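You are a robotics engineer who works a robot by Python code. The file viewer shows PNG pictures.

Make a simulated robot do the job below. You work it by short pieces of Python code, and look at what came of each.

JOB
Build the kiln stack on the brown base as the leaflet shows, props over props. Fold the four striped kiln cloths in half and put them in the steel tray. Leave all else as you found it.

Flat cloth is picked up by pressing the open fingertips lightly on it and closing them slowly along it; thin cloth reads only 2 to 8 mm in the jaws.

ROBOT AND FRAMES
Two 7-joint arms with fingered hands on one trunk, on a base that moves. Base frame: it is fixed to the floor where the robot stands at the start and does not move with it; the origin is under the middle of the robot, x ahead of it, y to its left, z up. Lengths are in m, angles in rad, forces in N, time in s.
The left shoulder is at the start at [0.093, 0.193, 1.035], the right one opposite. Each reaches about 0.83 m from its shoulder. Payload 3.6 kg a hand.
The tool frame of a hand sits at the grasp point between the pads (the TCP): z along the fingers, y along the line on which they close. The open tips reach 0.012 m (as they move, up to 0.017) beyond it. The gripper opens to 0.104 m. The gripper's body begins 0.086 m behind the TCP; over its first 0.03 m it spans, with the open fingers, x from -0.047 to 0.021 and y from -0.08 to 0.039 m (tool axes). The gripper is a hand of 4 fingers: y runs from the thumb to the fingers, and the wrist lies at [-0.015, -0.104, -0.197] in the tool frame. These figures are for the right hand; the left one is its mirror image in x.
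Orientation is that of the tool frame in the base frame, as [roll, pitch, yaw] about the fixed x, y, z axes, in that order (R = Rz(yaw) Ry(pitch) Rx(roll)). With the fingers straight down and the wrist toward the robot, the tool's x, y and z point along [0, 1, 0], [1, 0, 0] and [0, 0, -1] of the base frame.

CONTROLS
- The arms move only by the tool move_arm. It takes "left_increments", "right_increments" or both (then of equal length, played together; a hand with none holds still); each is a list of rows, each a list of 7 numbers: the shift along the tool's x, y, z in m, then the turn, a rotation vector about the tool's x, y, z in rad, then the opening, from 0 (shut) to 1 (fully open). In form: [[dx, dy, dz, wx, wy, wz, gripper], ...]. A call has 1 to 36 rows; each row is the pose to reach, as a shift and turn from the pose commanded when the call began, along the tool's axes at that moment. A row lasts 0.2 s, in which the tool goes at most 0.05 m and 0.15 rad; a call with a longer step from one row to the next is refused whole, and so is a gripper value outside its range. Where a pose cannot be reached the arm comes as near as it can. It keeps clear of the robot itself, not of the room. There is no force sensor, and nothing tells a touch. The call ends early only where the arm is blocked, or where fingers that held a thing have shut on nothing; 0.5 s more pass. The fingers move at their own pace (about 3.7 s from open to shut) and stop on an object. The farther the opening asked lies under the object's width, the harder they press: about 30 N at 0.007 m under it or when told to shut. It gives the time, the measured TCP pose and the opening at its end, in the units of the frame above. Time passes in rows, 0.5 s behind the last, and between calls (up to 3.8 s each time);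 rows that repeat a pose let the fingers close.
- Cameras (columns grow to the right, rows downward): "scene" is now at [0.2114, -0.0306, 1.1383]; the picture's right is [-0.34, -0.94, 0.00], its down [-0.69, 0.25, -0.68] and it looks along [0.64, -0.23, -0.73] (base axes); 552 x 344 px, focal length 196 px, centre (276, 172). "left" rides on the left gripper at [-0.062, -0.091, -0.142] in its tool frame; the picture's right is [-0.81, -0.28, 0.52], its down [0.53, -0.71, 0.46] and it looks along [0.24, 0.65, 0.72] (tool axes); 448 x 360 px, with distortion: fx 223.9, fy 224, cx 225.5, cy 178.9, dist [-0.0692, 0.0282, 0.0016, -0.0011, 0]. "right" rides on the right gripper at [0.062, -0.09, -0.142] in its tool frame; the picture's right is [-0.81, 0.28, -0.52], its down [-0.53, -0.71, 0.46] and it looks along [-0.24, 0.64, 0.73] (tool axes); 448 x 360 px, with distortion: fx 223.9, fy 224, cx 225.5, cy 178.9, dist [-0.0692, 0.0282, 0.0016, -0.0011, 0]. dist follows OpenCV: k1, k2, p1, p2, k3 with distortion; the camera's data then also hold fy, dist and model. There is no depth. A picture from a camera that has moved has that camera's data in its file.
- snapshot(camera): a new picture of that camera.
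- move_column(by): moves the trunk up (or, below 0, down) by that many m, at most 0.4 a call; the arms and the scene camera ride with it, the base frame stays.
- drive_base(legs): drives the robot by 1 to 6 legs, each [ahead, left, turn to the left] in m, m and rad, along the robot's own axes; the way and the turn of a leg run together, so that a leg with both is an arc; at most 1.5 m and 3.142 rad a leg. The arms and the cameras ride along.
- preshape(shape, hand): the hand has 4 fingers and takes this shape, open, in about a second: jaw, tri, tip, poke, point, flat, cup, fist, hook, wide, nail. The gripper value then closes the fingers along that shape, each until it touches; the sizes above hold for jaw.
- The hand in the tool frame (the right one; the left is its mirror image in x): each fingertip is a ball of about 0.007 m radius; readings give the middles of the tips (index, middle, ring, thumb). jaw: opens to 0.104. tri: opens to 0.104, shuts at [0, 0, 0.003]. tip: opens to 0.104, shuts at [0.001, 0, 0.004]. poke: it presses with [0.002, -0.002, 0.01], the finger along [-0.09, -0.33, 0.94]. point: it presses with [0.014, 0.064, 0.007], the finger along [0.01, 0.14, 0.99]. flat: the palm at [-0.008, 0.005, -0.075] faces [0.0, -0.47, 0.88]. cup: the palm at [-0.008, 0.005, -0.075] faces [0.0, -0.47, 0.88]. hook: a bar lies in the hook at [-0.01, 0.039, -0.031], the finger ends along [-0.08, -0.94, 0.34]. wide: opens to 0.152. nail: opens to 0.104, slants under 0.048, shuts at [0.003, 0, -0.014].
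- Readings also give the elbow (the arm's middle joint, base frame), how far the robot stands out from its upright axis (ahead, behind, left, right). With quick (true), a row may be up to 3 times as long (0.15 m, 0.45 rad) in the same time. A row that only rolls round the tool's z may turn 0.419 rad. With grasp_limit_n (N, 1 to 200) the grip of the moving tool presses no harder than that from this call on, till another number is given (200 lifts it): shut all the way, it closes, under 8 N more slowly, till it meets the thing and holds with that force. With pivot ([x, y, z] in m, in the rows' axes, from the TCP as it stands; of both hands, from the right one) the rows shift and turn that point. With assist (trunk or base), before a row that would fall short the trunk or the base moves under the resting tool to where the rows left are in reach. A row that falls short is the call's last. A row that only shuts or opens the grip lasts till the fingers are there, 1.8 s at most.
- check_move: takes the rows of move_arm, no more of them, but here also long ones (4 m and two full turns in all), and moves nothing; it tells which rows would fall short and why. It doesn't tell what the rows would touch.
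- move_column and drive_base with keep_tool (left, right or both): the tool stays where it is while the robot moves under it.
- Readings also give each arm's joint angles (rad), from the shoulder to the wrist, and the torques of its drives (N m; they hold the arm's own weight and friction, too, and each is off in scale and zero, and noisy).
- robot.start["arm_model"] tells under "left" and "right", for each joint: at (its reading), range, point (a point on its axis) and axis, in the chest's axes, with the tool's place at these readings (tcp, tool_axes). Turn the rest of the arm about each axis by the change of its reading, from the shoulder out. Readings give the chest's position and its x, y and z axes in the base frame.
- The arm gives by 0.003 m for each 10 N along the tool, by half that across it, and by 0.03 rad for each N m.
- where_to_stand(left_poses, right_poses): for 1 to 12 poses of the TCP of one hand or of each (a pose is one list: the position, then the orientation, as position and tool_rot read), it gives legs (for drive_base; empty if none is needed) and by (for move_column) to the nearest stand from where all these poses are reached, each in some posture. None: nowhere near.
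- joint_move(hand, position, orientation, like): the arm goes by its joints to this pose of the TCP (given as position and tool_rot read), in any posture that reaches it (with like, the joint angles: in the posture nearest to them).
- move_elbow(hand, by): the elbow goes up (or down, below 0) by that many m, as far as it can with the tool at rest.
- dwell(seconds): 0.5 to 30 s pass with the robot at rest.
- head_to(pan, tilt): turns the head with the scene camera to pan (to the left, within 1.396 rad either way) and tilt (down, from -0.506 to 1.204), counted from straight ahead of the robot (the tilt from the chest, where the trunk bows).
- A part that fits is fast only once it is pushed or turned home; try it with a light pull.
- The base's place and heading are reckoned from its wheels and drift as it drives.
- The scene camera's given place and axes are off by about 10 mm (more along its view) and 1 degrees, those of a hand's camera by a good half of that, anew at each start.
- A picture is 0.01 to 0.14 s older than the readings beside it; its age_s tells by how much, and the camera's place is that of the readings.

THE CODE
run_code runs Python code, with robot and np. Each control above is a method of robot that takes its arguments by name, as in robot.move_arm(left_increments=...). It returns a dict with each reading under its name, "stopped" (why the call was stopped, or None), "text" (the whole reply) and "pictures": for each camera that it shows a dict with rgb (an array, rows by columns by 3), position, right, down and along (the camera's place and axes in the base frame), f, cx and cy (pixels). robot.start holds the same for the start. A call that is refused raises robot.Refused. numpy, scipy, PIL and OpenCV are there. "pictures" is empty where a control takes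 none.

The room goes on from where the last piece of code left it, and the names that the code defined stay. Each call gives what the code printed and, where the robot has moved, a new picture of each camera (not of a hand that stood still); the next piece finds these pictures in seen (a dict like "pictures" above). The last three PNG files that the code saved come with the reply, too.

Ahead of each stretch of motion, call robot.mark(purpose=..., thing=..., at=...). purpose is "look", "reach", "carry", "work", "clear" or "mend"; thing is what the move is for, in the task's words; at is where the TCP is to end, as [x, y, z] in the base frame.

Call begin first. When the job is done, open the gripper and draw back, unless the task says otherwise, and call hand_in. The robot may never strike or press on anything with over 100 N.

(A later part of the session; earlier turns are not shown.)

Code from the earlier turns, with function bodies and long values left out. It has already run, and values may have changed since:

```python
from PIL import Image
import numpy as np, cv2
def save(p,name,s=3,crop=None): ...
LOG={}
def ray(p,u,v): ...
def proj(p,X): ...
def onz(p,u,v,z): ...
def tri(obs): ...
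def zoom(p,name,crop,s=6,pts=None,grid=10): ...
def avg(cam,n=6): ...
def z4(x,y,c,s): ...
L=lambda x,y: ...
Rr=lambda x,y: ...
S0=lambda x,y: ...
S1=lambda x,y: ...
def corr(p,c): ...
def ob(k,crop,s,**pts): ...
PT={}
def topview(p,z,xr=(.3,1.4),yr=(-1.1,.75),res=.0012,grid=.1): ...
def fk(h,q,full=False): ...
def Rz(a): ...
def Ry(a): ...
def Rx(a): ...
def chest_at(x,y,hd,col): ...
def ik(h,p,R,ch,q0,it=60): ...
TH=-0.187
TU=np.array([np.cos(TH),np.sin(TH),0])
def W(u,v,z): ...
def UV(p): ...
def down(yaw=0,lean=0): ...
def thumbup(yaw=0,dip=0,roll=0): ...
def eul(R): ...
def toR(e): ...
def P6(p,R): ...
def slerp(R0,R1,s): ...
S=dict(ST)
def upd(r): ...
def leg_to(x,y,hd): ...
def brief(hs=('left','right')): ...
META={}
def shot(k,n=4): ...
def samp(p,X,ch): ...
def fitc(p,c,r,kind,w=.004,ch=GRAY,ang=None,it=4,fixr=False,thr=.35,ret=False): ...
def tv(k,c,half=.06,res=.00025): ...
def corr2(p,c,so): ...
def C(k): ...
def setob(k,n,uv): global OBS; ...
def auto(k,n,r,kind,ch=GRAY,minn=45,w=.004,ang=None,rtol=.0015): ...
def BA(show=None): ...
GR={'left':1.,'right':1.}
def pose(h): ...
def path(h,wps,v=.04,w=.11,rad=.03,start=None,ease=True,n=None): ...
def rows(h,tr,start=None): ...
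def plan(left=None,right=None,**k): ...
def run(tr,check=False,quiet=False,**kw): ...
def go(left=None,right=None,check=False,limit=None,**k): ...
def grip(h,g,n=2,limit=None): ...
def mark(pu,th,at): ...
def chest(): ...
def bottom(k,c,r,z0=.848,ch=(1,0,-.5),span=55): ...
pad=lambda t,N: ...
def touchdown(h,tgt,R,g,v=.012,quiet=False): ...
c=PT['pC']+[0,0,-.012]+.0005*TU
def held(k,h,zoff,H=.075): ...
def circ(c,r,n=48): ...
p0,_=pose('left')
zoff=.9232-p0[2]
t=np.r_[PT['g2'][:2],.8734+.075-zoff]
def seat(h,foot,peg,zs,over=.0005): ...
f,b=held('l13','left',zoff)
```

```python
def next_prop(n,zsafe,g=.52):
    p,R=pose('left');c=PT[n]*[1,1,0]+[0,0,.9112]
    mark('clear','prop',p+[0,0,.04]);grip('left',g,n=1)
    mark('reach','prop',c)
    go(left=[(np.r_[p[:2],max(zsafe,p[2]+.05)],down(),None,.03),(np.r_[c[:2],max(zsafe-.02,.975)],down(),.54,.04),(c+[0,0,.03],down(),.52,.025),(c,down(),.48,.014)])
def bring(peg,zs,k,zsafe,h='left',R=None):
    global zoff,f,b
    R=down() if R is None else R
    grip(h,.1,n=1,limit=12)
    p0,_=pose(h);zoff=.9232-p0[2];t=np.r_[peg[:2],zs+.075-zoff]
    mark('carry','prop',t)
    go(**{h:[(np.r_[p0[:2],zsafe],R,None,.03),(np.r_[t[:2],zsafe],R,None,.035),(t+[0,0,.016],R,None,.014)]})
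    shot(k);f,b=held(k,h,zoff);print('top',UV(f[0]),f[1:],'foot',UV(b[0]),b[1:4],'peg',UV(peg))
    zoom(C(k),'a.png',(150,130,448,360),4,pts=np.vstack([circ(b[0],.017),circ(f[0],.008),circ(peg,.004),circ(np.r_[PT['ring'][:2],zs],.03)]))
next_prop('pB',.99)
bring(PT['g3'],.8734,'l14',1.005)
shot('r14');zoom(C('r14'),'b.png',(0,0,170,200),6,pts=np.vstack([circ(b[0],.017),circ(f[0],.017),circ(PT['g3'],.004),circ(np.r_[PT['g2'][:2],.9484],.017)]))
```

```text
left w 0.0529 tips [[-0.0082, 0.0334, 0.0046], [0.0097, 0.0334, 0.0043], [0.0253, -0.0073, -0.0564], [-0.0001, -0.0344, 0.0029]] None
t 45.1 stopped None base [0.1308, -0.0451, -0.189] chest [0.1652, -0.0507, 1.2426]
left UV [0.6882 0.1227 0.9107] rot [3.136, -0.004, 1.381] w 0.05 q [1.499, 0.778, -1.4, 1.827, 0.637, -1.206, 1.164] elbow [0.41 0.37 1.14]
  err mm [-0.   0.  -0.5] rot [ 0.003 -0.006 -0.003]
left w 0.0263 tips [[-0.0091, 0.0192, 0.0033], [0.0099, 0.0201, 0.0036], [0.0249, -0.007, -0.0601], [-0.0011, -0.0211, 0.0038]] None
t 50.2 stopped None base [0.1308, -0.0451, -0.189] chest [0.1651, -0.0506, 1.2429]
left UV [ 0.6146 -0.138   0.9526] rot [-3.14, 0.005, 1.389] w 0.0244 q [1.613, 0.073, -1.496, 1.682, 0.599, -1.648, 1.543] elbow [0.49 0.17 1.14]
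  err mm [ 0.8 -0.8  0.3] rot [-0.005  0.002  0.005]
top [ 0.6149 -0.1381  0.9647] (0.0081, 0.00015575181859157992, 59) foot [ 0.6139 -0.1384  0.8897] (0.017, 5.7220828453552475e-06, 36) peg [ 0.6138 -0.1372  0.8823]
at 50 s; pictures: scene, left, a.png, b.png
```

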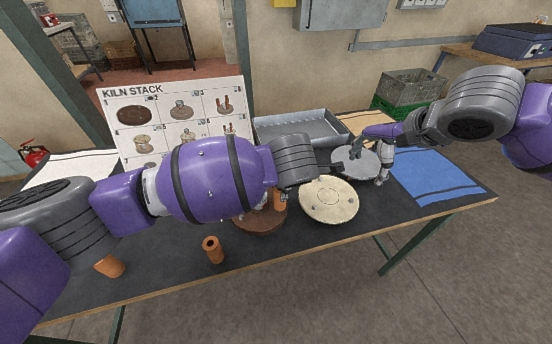

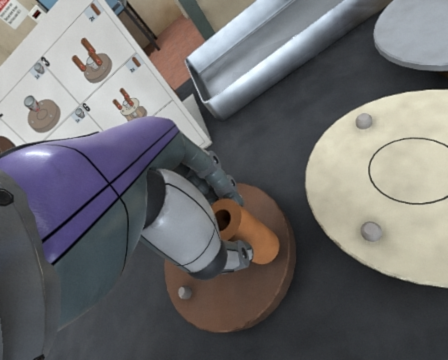

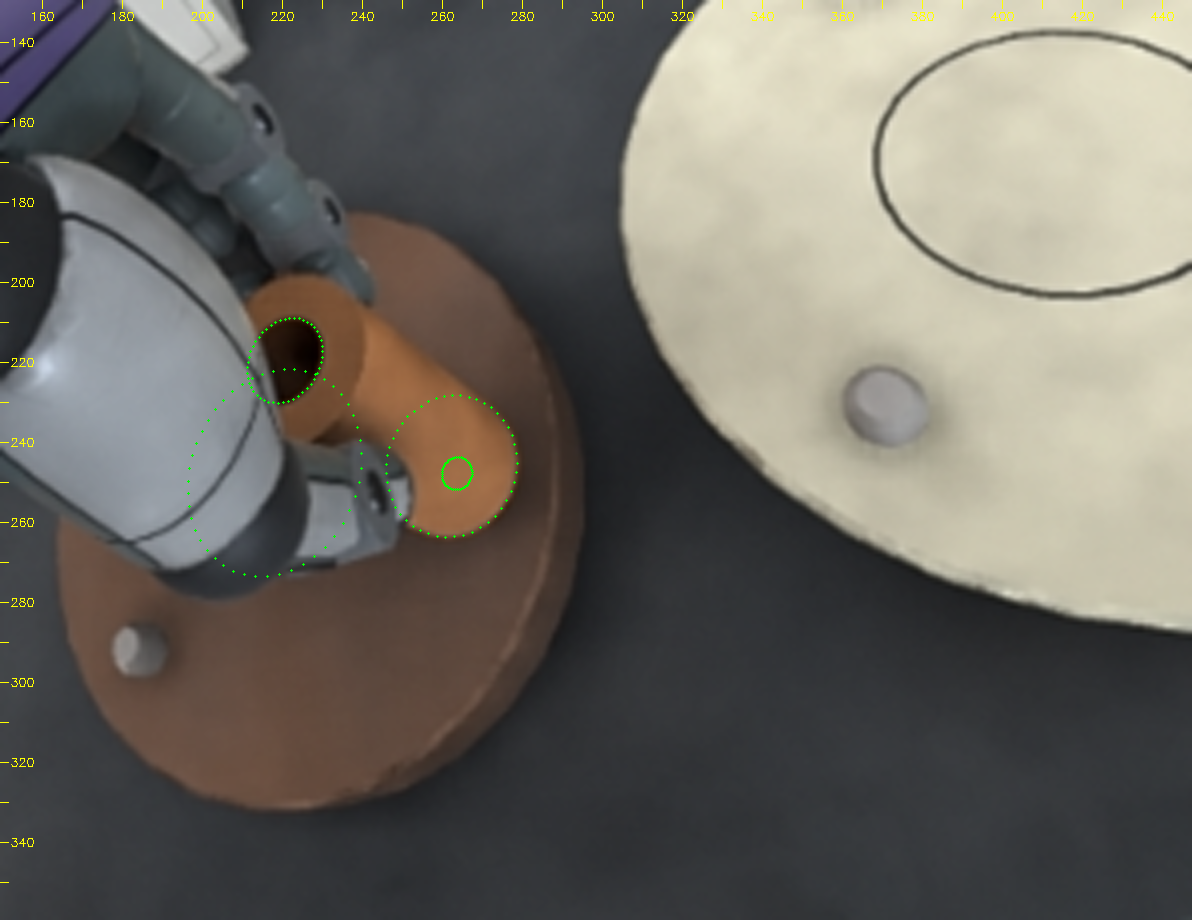

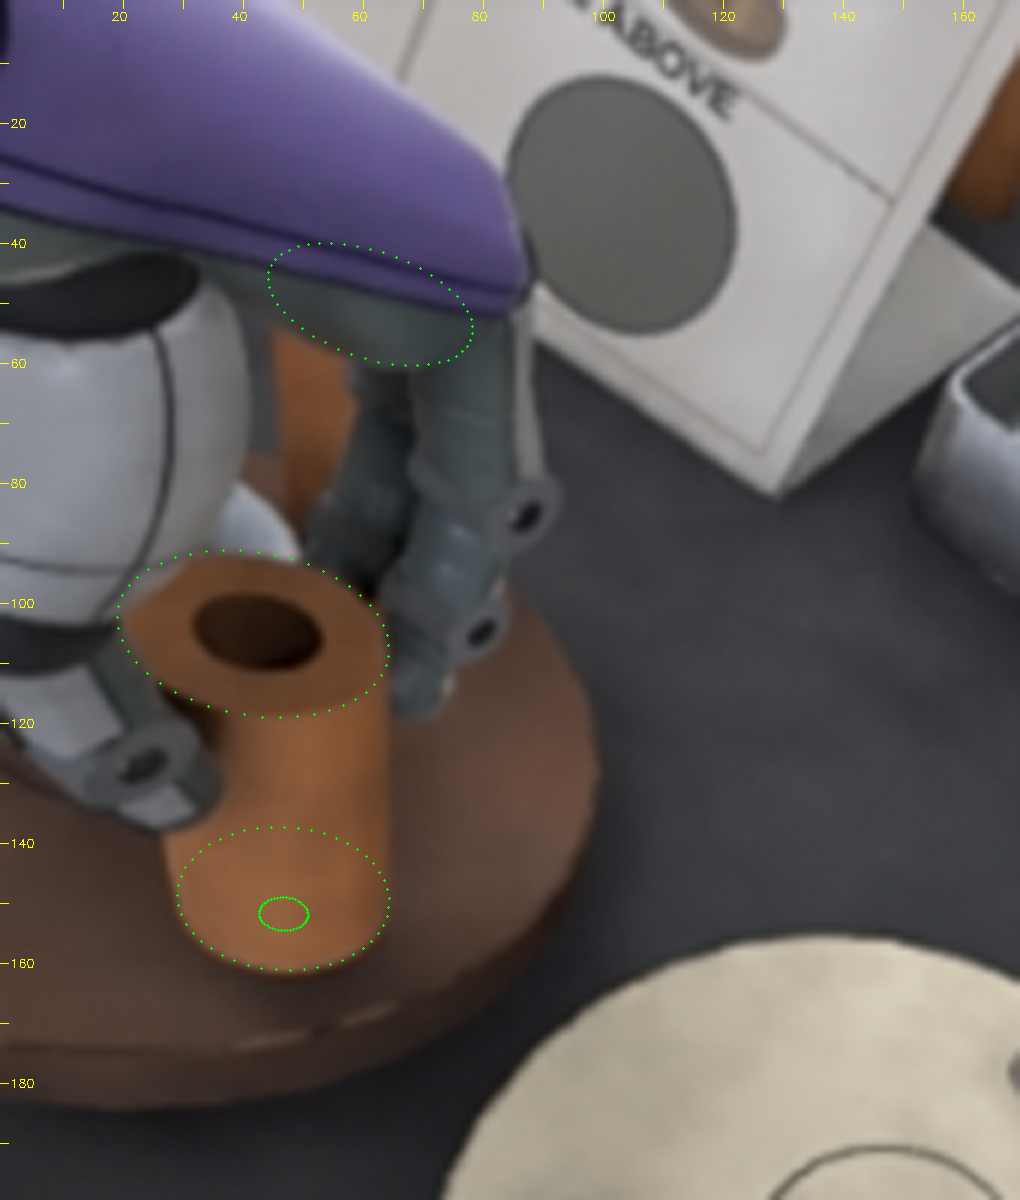

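```python
seat('left',b[0],PT['g3'],.8734)
shot('l15');f,b=held('l15','left',zoff);print(UV(f[0]),UV(b[0]))
next_prop('pA',.99)
bring(PT['g1'],.8734,'l16',.972)
shot('r16');zoom(C('r16'),'b.png',(0,0,170,200),6,pts=np.vstack([circ(b[0],.017),circ(f[0],.017),circ(np.r_[PT['g3'][:2],.9484],.017),circ(np.r_[PT['g2'][:2],.9484],.017)]))
```

```text
t 51.5 stopped None base [0.1308, -0.0451, -0.189] chest [0.165, -0.0507, 1.2429]
left UV [ 0.6144 -0.1368  0.9366] rot [-3.14, 0.005, 1.388] w 0.0244 q [1.585, 0.079, -1.515, 1.672, 0.571, -1.621, 1.548] elbow [0.49 0.17 1.13]
  err mm [-0.1  0.1  0.8] rot [-0.    -0.    -0.001]
[ 0.6144 -0.1369  0.9487] [ 0.6135 -0.137   0.8737]
left w 0.0536 tips [[-0.0094, 0.0339, 0.0036], [0.0086, 0.0345, 0.0045], [0.0247, -0.0069, -0.0561], [0.0002, -0.0352, 0.0027]] None
t 56.1 stopped None base [0.1308, -0.0451, -0.189] chest [0.1653, -0.0507, 1.2423]
left UV [0.5362 0.0449 0.9118] rot [3.142, -0.004, 1.381] w 0.0496 q [1.461, 0.693, -1.566, 2.32, 0.443, -1.627, 1.59] elbow [0.42 0.35 1.11]
  err mm [0.7 0.8 0.6] rot [ 0.004 -0.    -0.003]
left w 0.0289 tips [[-0.0098, 0.0196, 0.0043], [0.0088, 0.0198, 0.0031], [0.0248, -0.007, -0.0599], [0.0007, -0.0209, 0.0027]] None
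t 59.6 stopped None base [0.1308, -0.0451, -0.189] chest [0.1653, -0.0507, 1.2424]
left UV [ 0.6139 -0.0296  0.9527] rot [-3.14, -0.005, 1.379] w 0.0278 q [1.6, 0.417, -1.478, 1.976, 0.616, -1.613, 1.492] elbow [0.47 0.27 1.14]
  err mm [0.2 0.1 0.1] rot [ 0.005  0.001 -0.005]
top [ 0.6149 -0.031   0.9645] (0.0081, 1.0954985000028242e-05, 61) foot [ 0.6135 -0.0307  0.8895] (0.017, 0.00019109484653293332, 36) peg [ 0.6137 -0.0297  0.8823]
at 60 s; pictures: scene, left, a.png, b.png
```

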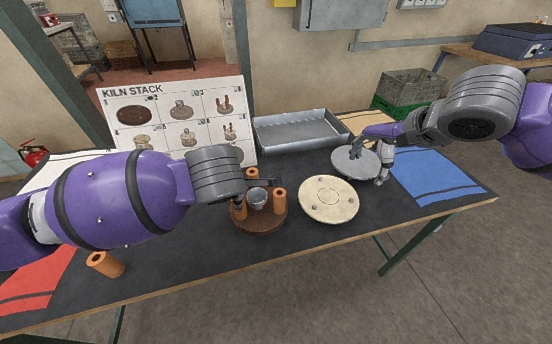

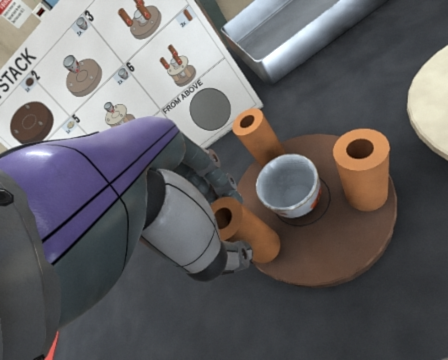

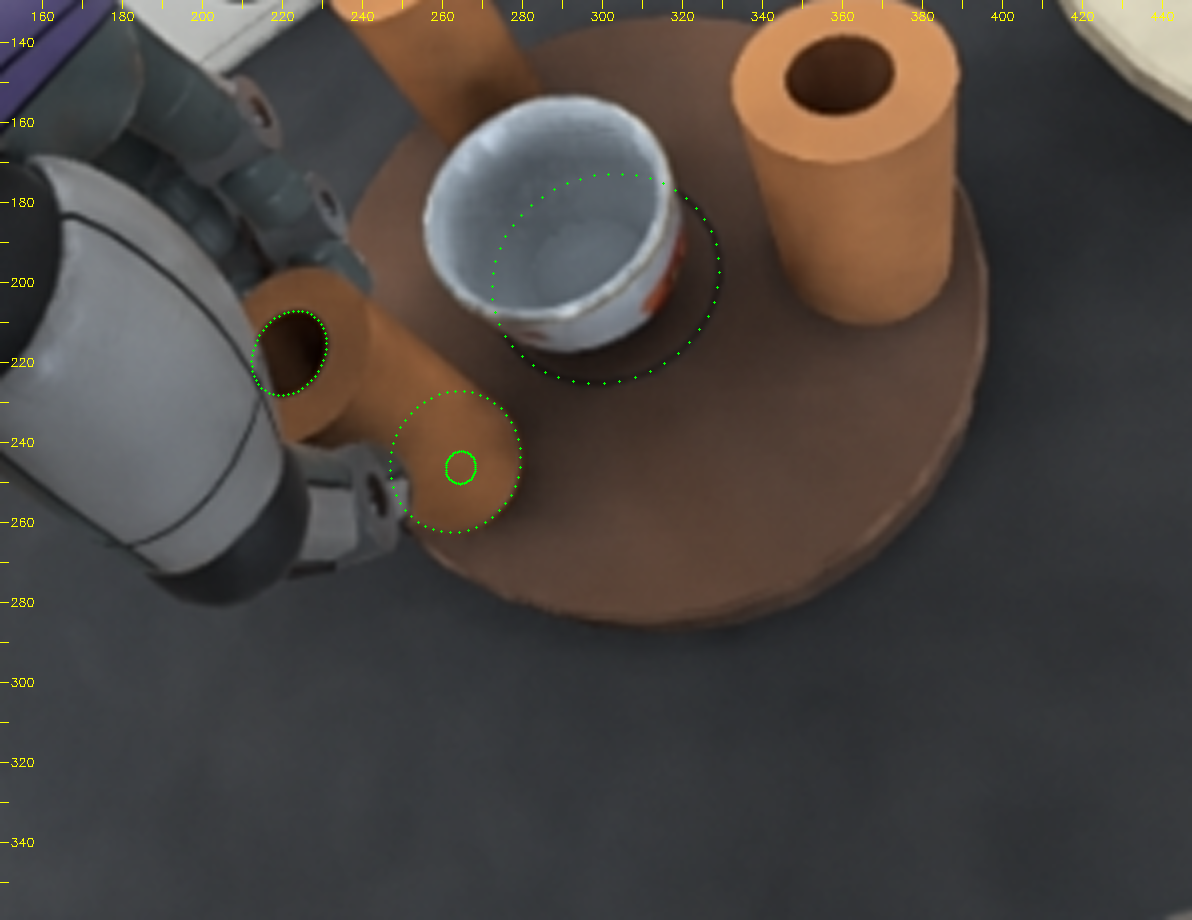

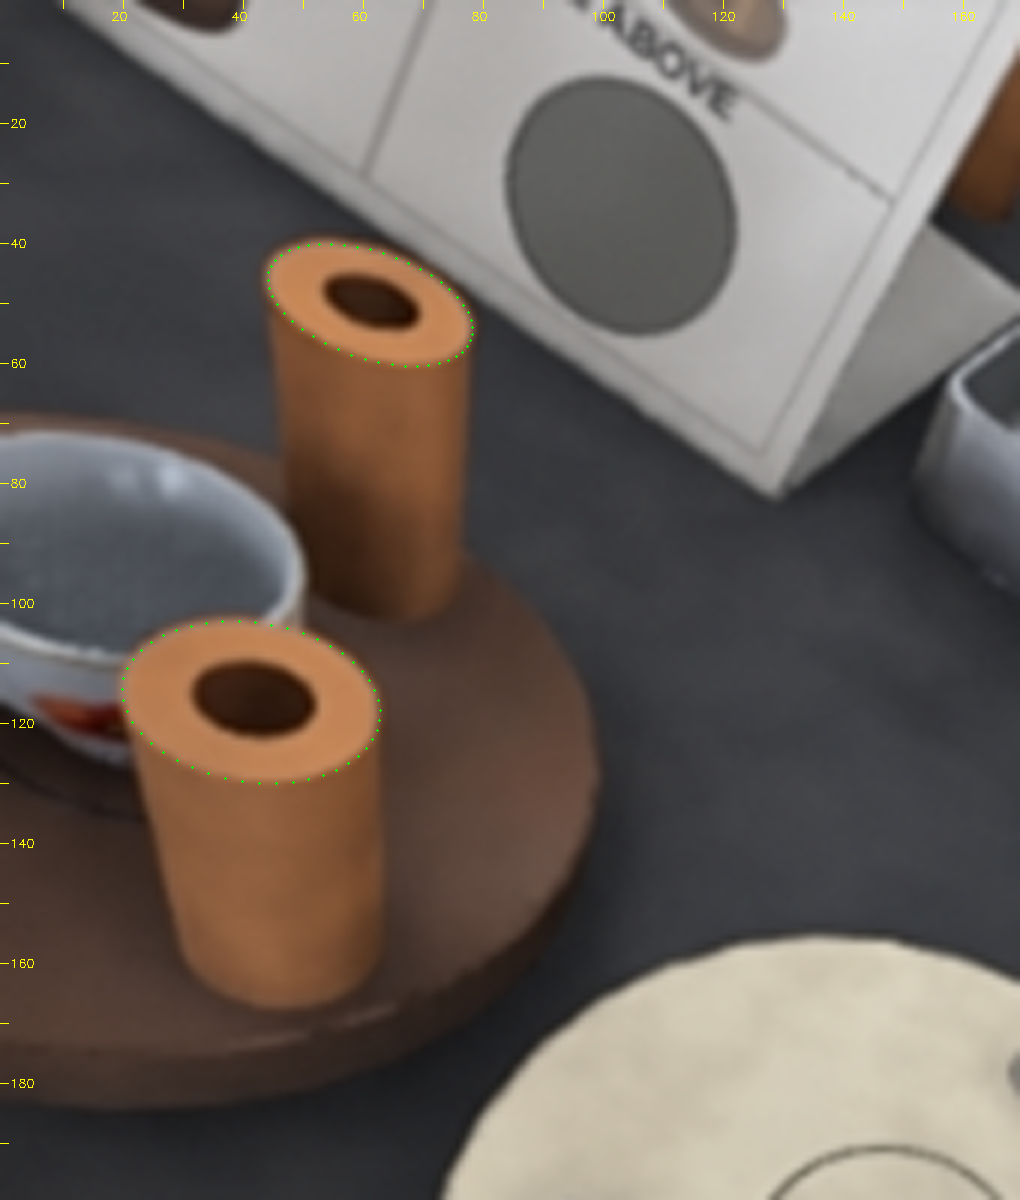

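```python
seat('left',b[0],PT['g1'],.8734)
shot('l17');f,b=held('l17','left',zoff);print(UV(f[0]),UV(b[0]))
def toolplane(k,h,u,v,x):
    t=np.array(META[k][h+'_position']);R=toR(META[k][h+'_tool_rot']);o,d=ray(C(k),u,v);o=R.T@(o-t);d=R.T@d
    return o+d*(x-o[0])/d[0]
for n,(x,y),xx in [('tip end',(420,718),-.008),('DIP',(482,632),-.017),('PIP',(525,515),-.017),('PIP back',(562,505),-.016),('DIP back',(507,630),-.016),('knuckle',(530,285),-.02),('thumb IP',(140,765),-.009)]:
    print(n,toolplane('r14','left',x/6-.5,y/6-.5,xx))
def sideview(k,h,x=0.,res=.0002):
    t=np.array(META[k][h+'_position']);R=toR(META[k][h+'_tool_rot'])
    ys=np.arange(-.1,.1,res);zs=np.arange(-.15,.03,res);Z,Y=np.meshgrid(zs,ys,indexing='ij')
    X=t+np.stack([np.full(Y.size,x),Y.ravel(),Z.ravel()],1)@R.T;uv=proj(C(k),X).astype(np.float32)
    im=cv2.remap(np.ascontiguousarray(LOG[k]['rgb']),uv[:,0].reshape(Y.shape),uv[:,1].reshape(Y.shape),cv2.INTER_CUBIC)
    im[::100,::4]=(0,255,255);im[::4,::100]=(0,255,255);return im
Image.fromarray(sideview('r12','left',-.01)).save('a.png')
Image.fromarray(np.vstack([np.hstack([topview(C(k),.848,(.43,.75),(-.68,-.27),.0006,grid=.05) for k in ks]) for ks in(('s0','s2'),('r8','l14'))])).save('b.png')
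zoom(C('r8'),'c.png',(0,0,340,200),4)
```

```text
t 61.1 stopped None base [0.1308, -0.0451, -0.189] chest [0.1652, -0.0507, 1.2425]
left UV [ 0.6143 -0.0289  0.9361] rot [3.142, -0.004, 1.379] w 0.0278 q [1.571, 0.421, -1.497, 1.96, 0.578, -1.585, 1.496] elbow [0.47 0.27 1.13]
  err mm [ 0.1 -0.4  0. ] rot [-0.001 -0.001 -0.   ]
[ 0.6154 -0.0299  0.9479] [ 0.6142 -0.0298  0.8729]
tip end [-0.008   0.0254  0.0226]
DIP [-0.017   0.0286 -0.0062]
PIP [-0.017   0.0377 -0.0285]
PIP back [-0.016   0.0494 -0.0232]
DIP back [-0.016   0.0371  0.0001]
knuckle [-0.02    0.0295 -0.0783]
thumb IP [-0.009  -0.0316 -0.0152]
at 61 s; pictures: scene, left, a.png, b.png, c.png
```

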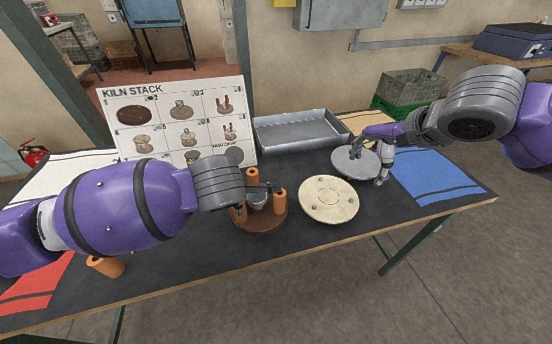

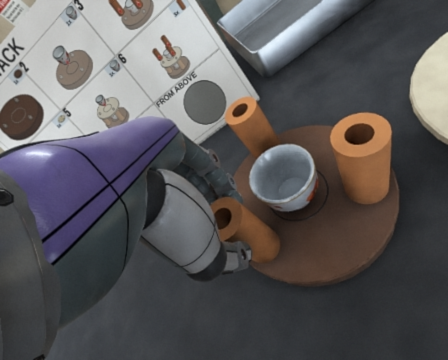

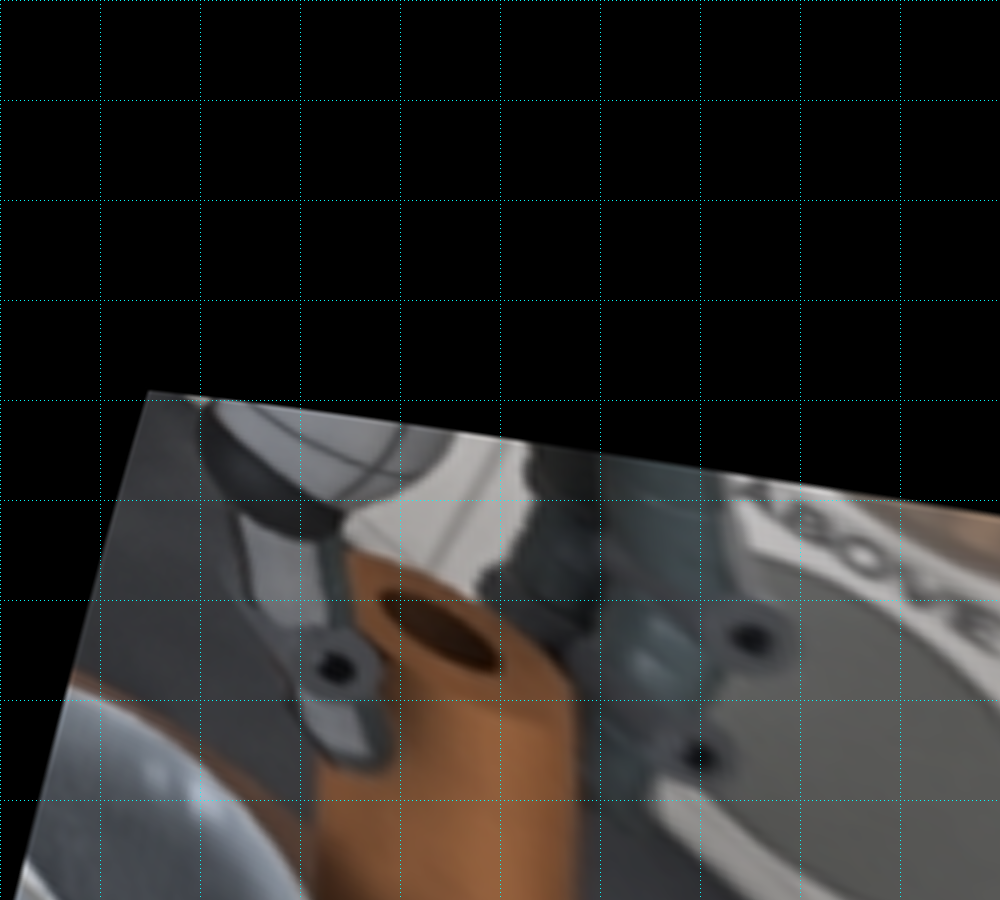

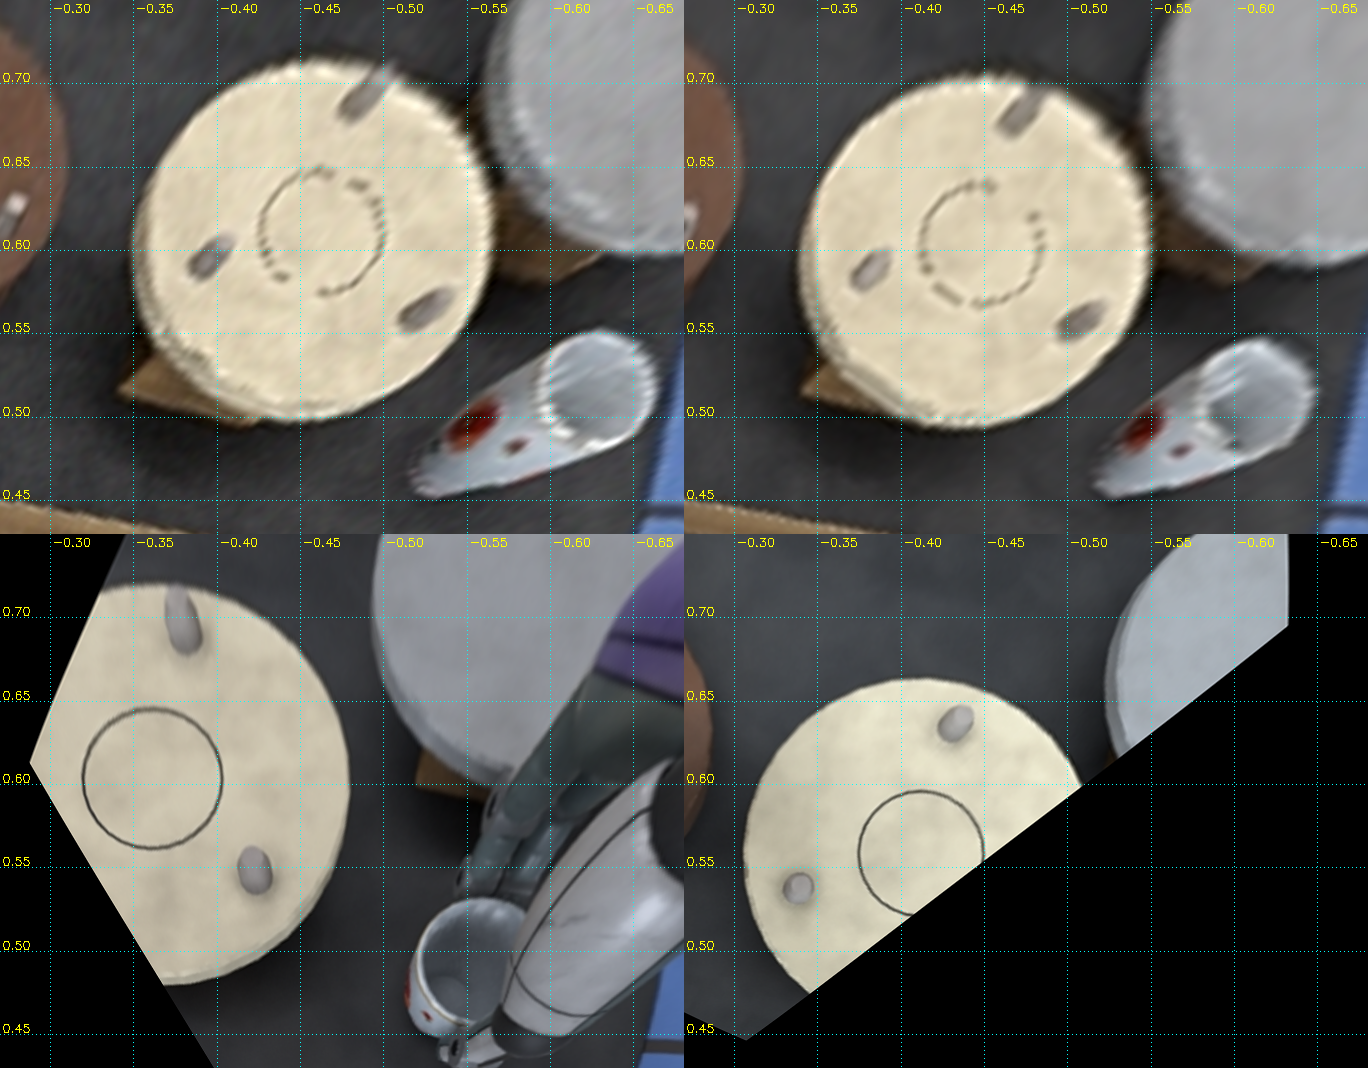

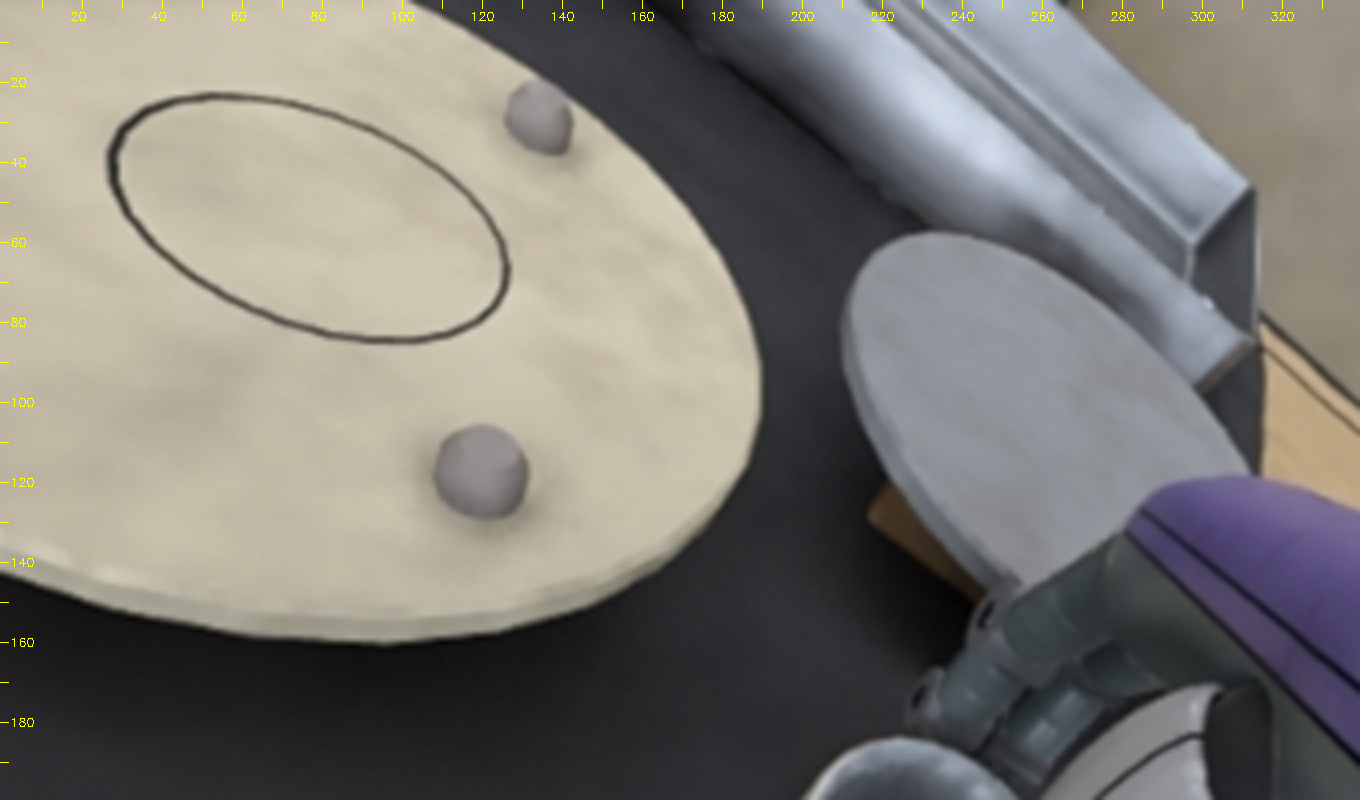

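```python
CR=W(.6061,-.2797,.8973)
yawg=-.052
Rg=thumbup(yawg,.12)
pg=CR+Rz(TH+yawg)@np.array([-.0555,-.018,0])+[0,0,-.0045]
pre=pg+Rz(TH+yawg)@np.array([-.06,0,0])+[0,0,.012]
q0=np.array(S['right_joint angles']);sd=q0.copy();sd[6]=-1.8
q1,e,el=ik('right',pre,Rg,chest(),sd);print(q0,q1,e,UV(el))
cp,cR=chest();p0,R0=pose('right')
wps=[]
for s in(.25,.5,.75):
    pp,RR=fk('right',q0+(q1-q0)*s);print(UV(cp+cR@pp));
    wps.append((p0+(pre+[-.02,0,.07]-p0)*s,cR@RR,.72-.5*s))
wps+=[(pre+[-.01,0,.035],Rg,.22),(pre,Rg,.22,.02)]
trR=path('right',wps,w=.135);print(len(trR))
run({'right':trR},check=True)
```

```text
[ 1.218  1.48  -0.834  2.267  1.066 -1.161  0.838] [ 0.6487  1.3846 -1.2996  2.4933 -0.2909 -1.1606 -1.4626] 0.010746847882718345 [ 0.218  -0.5134  1.1551]
[ 0.5509 -0.3653  0.9652]
[ 0.5364 -0.3775  0.9283]
[ 0.5211 -0.3543  0.9094]
27
right hand would fall short: row 11, 12, 13, 14, 15, 16, 17, 18, 19, 20, 21, 22, 23, 24, 25, 26, 27 (row 11: joint 4 at its end (1 is at the shoulder); short by 0.007 m and 0.14 rad; another posture of the arm reaches the last pose; with assist the robot looks for a place from which the rows are in reach)
right fingertips at the last pose, as now bent (base frame): [[0.424, -0.386, 0.86], [0.428, -0.37, 0.86], [0.38, -0.34, 0.918], [0.435, -0.38, 0.949]]
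at 61 s; pictures: scene
```

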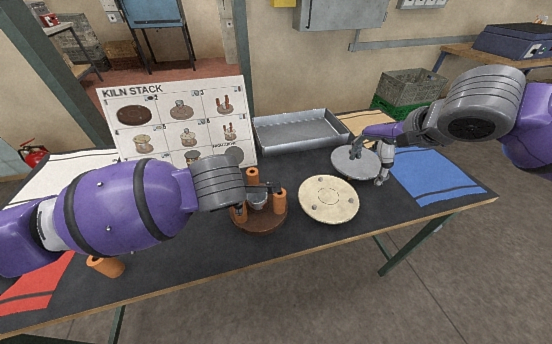

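```python
for q4 in(.05,.3,.6,1,1.5,2,2.3,2.5):
    q=q0.copy();q[3]=q4;_,_,pts,_=fk('right',q,True);print(q4,np.linalg.norm(pts[5]-pts[1]).round(3),end=' | ')
print()
WR={'right':np.array([-.015,-.104,-.197]),'left':np.array([.015,-.104,-.197])}
def shoulder(h,ch): return ch[0]+ch[1]@np.array([.02,.1926 if h=='left' else -.1926,0])
bx,by,bh=S['robot x, y, heading']
for col in(.2,.27):
    ch=chest_at(bx,by,bh,col);print(col,UV(shoulder('right',ch)))
    for n,p,R in[('pre',pre,Rg),('grasp',pg,Rg),('lift',pg+[0,0,.08],thumbup(yawg,0)),('put',W(.59,-.10,.953),thumbup(0,0)),('over',W(.59,-.10,.98),thumbup(0,0)),('back',W(.53,-.10,.953),thumbup(0,0))]:
        q,e,el=ik('right',p,R,ch,[.9,1,-1.2,2.2,0,-1.3,-1.7]);print(' ',n,np.linalg.norm(p+R@WR['right']-shoulder('right',ch)).round(3),q.round(2),round(e,4),UV(el).round(2))
```

```text
0.05 0.601 | 0.3 0.602 | 0.6 0.59 | 1 0.555 | 1.5 0.479 | 2 0.374 | 2.3 0.299 | 2.5 0.246 | 
0.2 [ 0.1871 -0.2127  1.2351]
  pre 0.243 [ 0.61  1.38 -1.25  2.49 -0.28 -1.16 -1.47] 0.0094 [ 0.22 -0.51  1.15]
  grasp 0.287 [ 0.76  1.28 -1.22  2.35 -0.1  -1.08 -1.58] 0.0 [ 0.24 -0.5   1.13]
  lift 0.237 [ 0.8   1.4  -1.16  2.49 -0.11 -1.16 -1.56] 0.0206 [ 0.23 -0.52  1.17]
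  put 0.301 [ 0.97  0.6  -1.3   2.3  -0.17 -1.63 -1.81] 0.0 [ 0.35 -0.37  1.01]
  over 0.286 [ 1.02  0.6  -1.27  2.35 -0.11 -1.71 -1.84] 0.0001 [ 0.36 -0.37  1.02]
  back 0.263 [ 0.63  0.55 -1.15  2.44 -0.42 -1.67 -2.01] 0.0001 [ 0.27 -0.35  0.97]
0.27 [ 0.167  -0.2127  1.3067]
  pre 0.314 [ 0.5   1.22 -1.37  2.25 -0.37 -1.06 -1.41] 0.0001 [ 0.21 -0.5   1.18]
  grasp 0.355 [ 0.61  1.13 -1.32  2.08 -0.22 -0.97 -1.51] 0.0 [ 0.23 -0.48  1.16]
  lift 0.302 [ 0.63  1.25 -1.28  2.29 -0.26 -1.06 -1.49] 0.0 [ 0.23 -0.5   1.2 ]
  put 0.36 [ 0.78  0.6  -1.39  2.06 -0.25 -1.42 -1.69] 0.0 [ 0.32 -0.36  1.08]
  over 0.342 [ 0.82  0.61 -1.37  2.13 -0.2  -1.49 -1.72] 0.0 [ 0.33 -0.37  1.09]
  back 0.326 [ 0.68  0.62 -1.45  2.2  -0.38 -1.53 -1.66] 0.0001 [ 0.29 -0.37  1.07]
at 61 s; pictures: none, as the robot has not moved
```

```python
p,R=pose('left');mark('clear','prop',p+[0,0,.07]);grip('left',.55,n=1)
upd(robot.move_column(by=.07));brief()
mark('reach','cream shelf',pg)
upd(robot.preshape(shape='jaw',hand='right'));GR['right']=1.
pre=pg+Rz(TH+yawg)@np.array([-.055,0,0])+[0,0,.008]
def roll_path(h,pend,Rend,seed7,g1,lift=.05,n=4):
    q0=np.array(S[h+'_joint angles']);sd=q0.copy();sd[6]=seed7
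    q1,e,el=ik(h,pend,Rend,chest(),sd);cp,cR=chest();p0,R0=pose(h);print(q0,q1.round(2),e)
    w0=p0+R0@WR[h];w1=pend+Rend@WR[h];out=[]
    for s in np.arange(1,n)/n:
        RR=cR@fk(h,q0+(q1-q0)*s)[1];w=w0+(w1-w0)*s+[0,0,lift*np.sin(np.pi*s)];p=w-RR@WR[h]
        out.append((p,RR,GR[h]+(g1-GR[h])*s));print(UV(p),np.linalg.norm(w-shoulder(h,chest())).round(3))
    return out
wps=roll_path('right',pre+[0,0,.035],Rg,-1.6,.22,lift=.03)+[(pre+[0,0,.035],Rg,.22),(pre,Rg,.22,.02)]
trR=path('right',wps,w=.135)
trL=path('left',[(W(.69,.10,1.03),down(),.74,.03),(PT['c1']+[0,0,.10],down(),.76,.02)])
N=max(len(trR),len(trL));TR={'left':pad(trL,N),'right':pad(trR,N)}
run(TR,check=True)
```

```text
left w 0.0562 tips [[-0.0091, 0.0347, 0.0027], [0.0086, 0.0359, 0.0038], [0.0257, -0.0066, -0.0555], [0.0006, -0.0369, 0.0033]] None
t 64.1 stopped None base [0.1308, -0.0451, -0.189] chest [0.1193, -0.0417, 1.3125]
left UV [ 0.6133 -0.0287  1.004 ] rot [-3.136, -0.003, 1.38] w 0.0562 q [0.949, 0.258, -0.995, 1.778, 0.284, -1.656, 1.014] elbow [0.38 0.23 1.11]
right UV [ 0.5704 -0.3298  1.0985] rot [-3.135, 0.003, 1.391] w 0.0747 q [0.822, 1.251, -0.592, 2.096, 1.009, -1.299, 0.696] elbow [ 0.23 -0.5   1.24]
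[ 0.827  1.251 -0.592  2.098  1.011 -1.299  0.696] [ 0.22  1.19 -0.98  2.28 -0.2  -1.03 -1.64] 1.4360030927248467e-05
[ 0.5341 -0.3629  1.0672] 0.312
[ 0.5161 -0.3745  1.0392] 0.283
[ 0.5088 -0.3505  0.9977] 0.277
every row is in reach
left fingertips at the last pose, as now bent (base frame): [[0.799, -0.033, 0.991], [0.804, -0.016, 0.99], [0.764, 0.008, 1.05], [0.73, -0.011, 0.991]]
right fingertips at the last pose, as now bent (base frame): [[0.428, -0.384, 0.843], [0.433, -0.368, 0.842], [0.434, -0.352, 0.845], [0.441, -0.381, 0.959]]
at 65 s; pictures: scene, right, left
```

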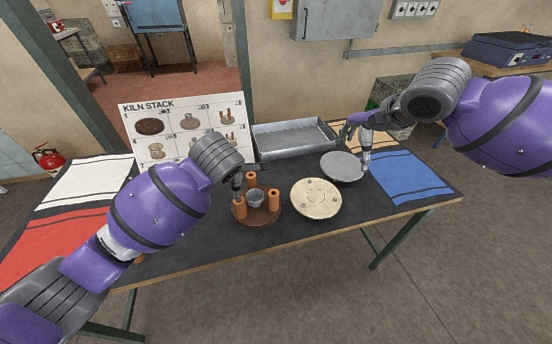

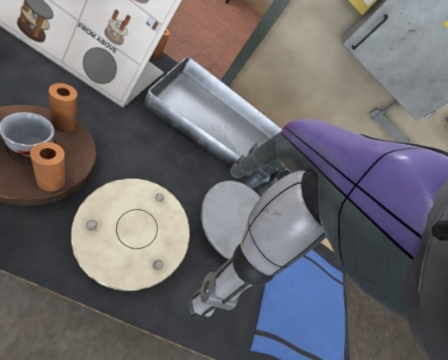

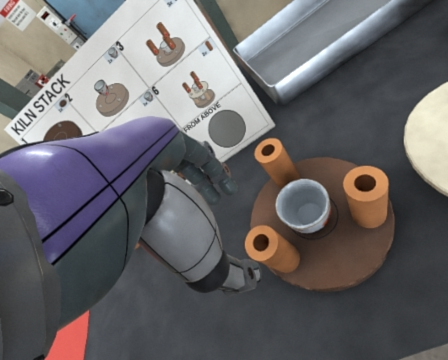

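```python
shot('l18');shot('r18')
for g in('g1','g2','g3'):
    f=fitc(C('l18'),np.r_[PT[g][:2],.9484],.008,'up',ch=(1,0,0));print(g,((UV(f[0]-PT[g]))*1000).round(1)[:2],f[1:])
zoom(C('r18'),'c.png',(135,10,200,75),12)
run(TR)
print(S['right_fingertips'])
shot('r19');shot('l19');shot('s19')
zoom(C('r19'),'a.png',(0,0,448,360),3,pts=np.vstack([circ(CR,.085),circ(CR,.03),circ(CR-[0,0,.009],.085)]))
zoom(C('s19'),'b.png',(220,150,440,320),6)
```

```text
g1 [ 0.4 -0.8] (np.float64(0.00819896706325188), 7.280070249886771e-06, 72)
g2 [0.3 0.8] (np.float64(0.0080263830615721), 5.360417063770932e-06, 72)
g3 [0.2 0.7] (np.float64(0.008178508418751425), 5.171144794077764e-06, 72)
t 74.4 stopped None base [0.1308, -0.0451, -0.189] chest [0.1185, -0.0415, 1.313]
left UV [0.7571 0.1244 0.9941] rot [3.14, 0.0, 1.387] w 0.0762 q [1.084, 0.396, -0.826, 1.243, 0.518, -1.216, 0.595] elbow [0.4  0.27 1.15]
right UV [ 0.4961 -0.2917  0.9009] rot [-1.688, -0.003, -1.81] w 0.0248 q [0.469, 1.169, -1.328, 2.161, -0.297, -1.012, -1.47] elbow [ 0.2  -0.49  1.17]
  err mm [0.1 0.6 0.4] rot [-0.    -0.002  0.003]
  err mm [1.3 0.3 0.1] rot [-0.004 -0.002 -0.   ]
[[0.0059, 0.0195, 0.0038], [-0.0118, 0.0193, 0.0039], [-0.0267, 0.019, 0.0001], [0.0001, -0.0194, 0.0032]]
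at 74 s; pictures: scene, right, left, c.png, a.png, b.png
```

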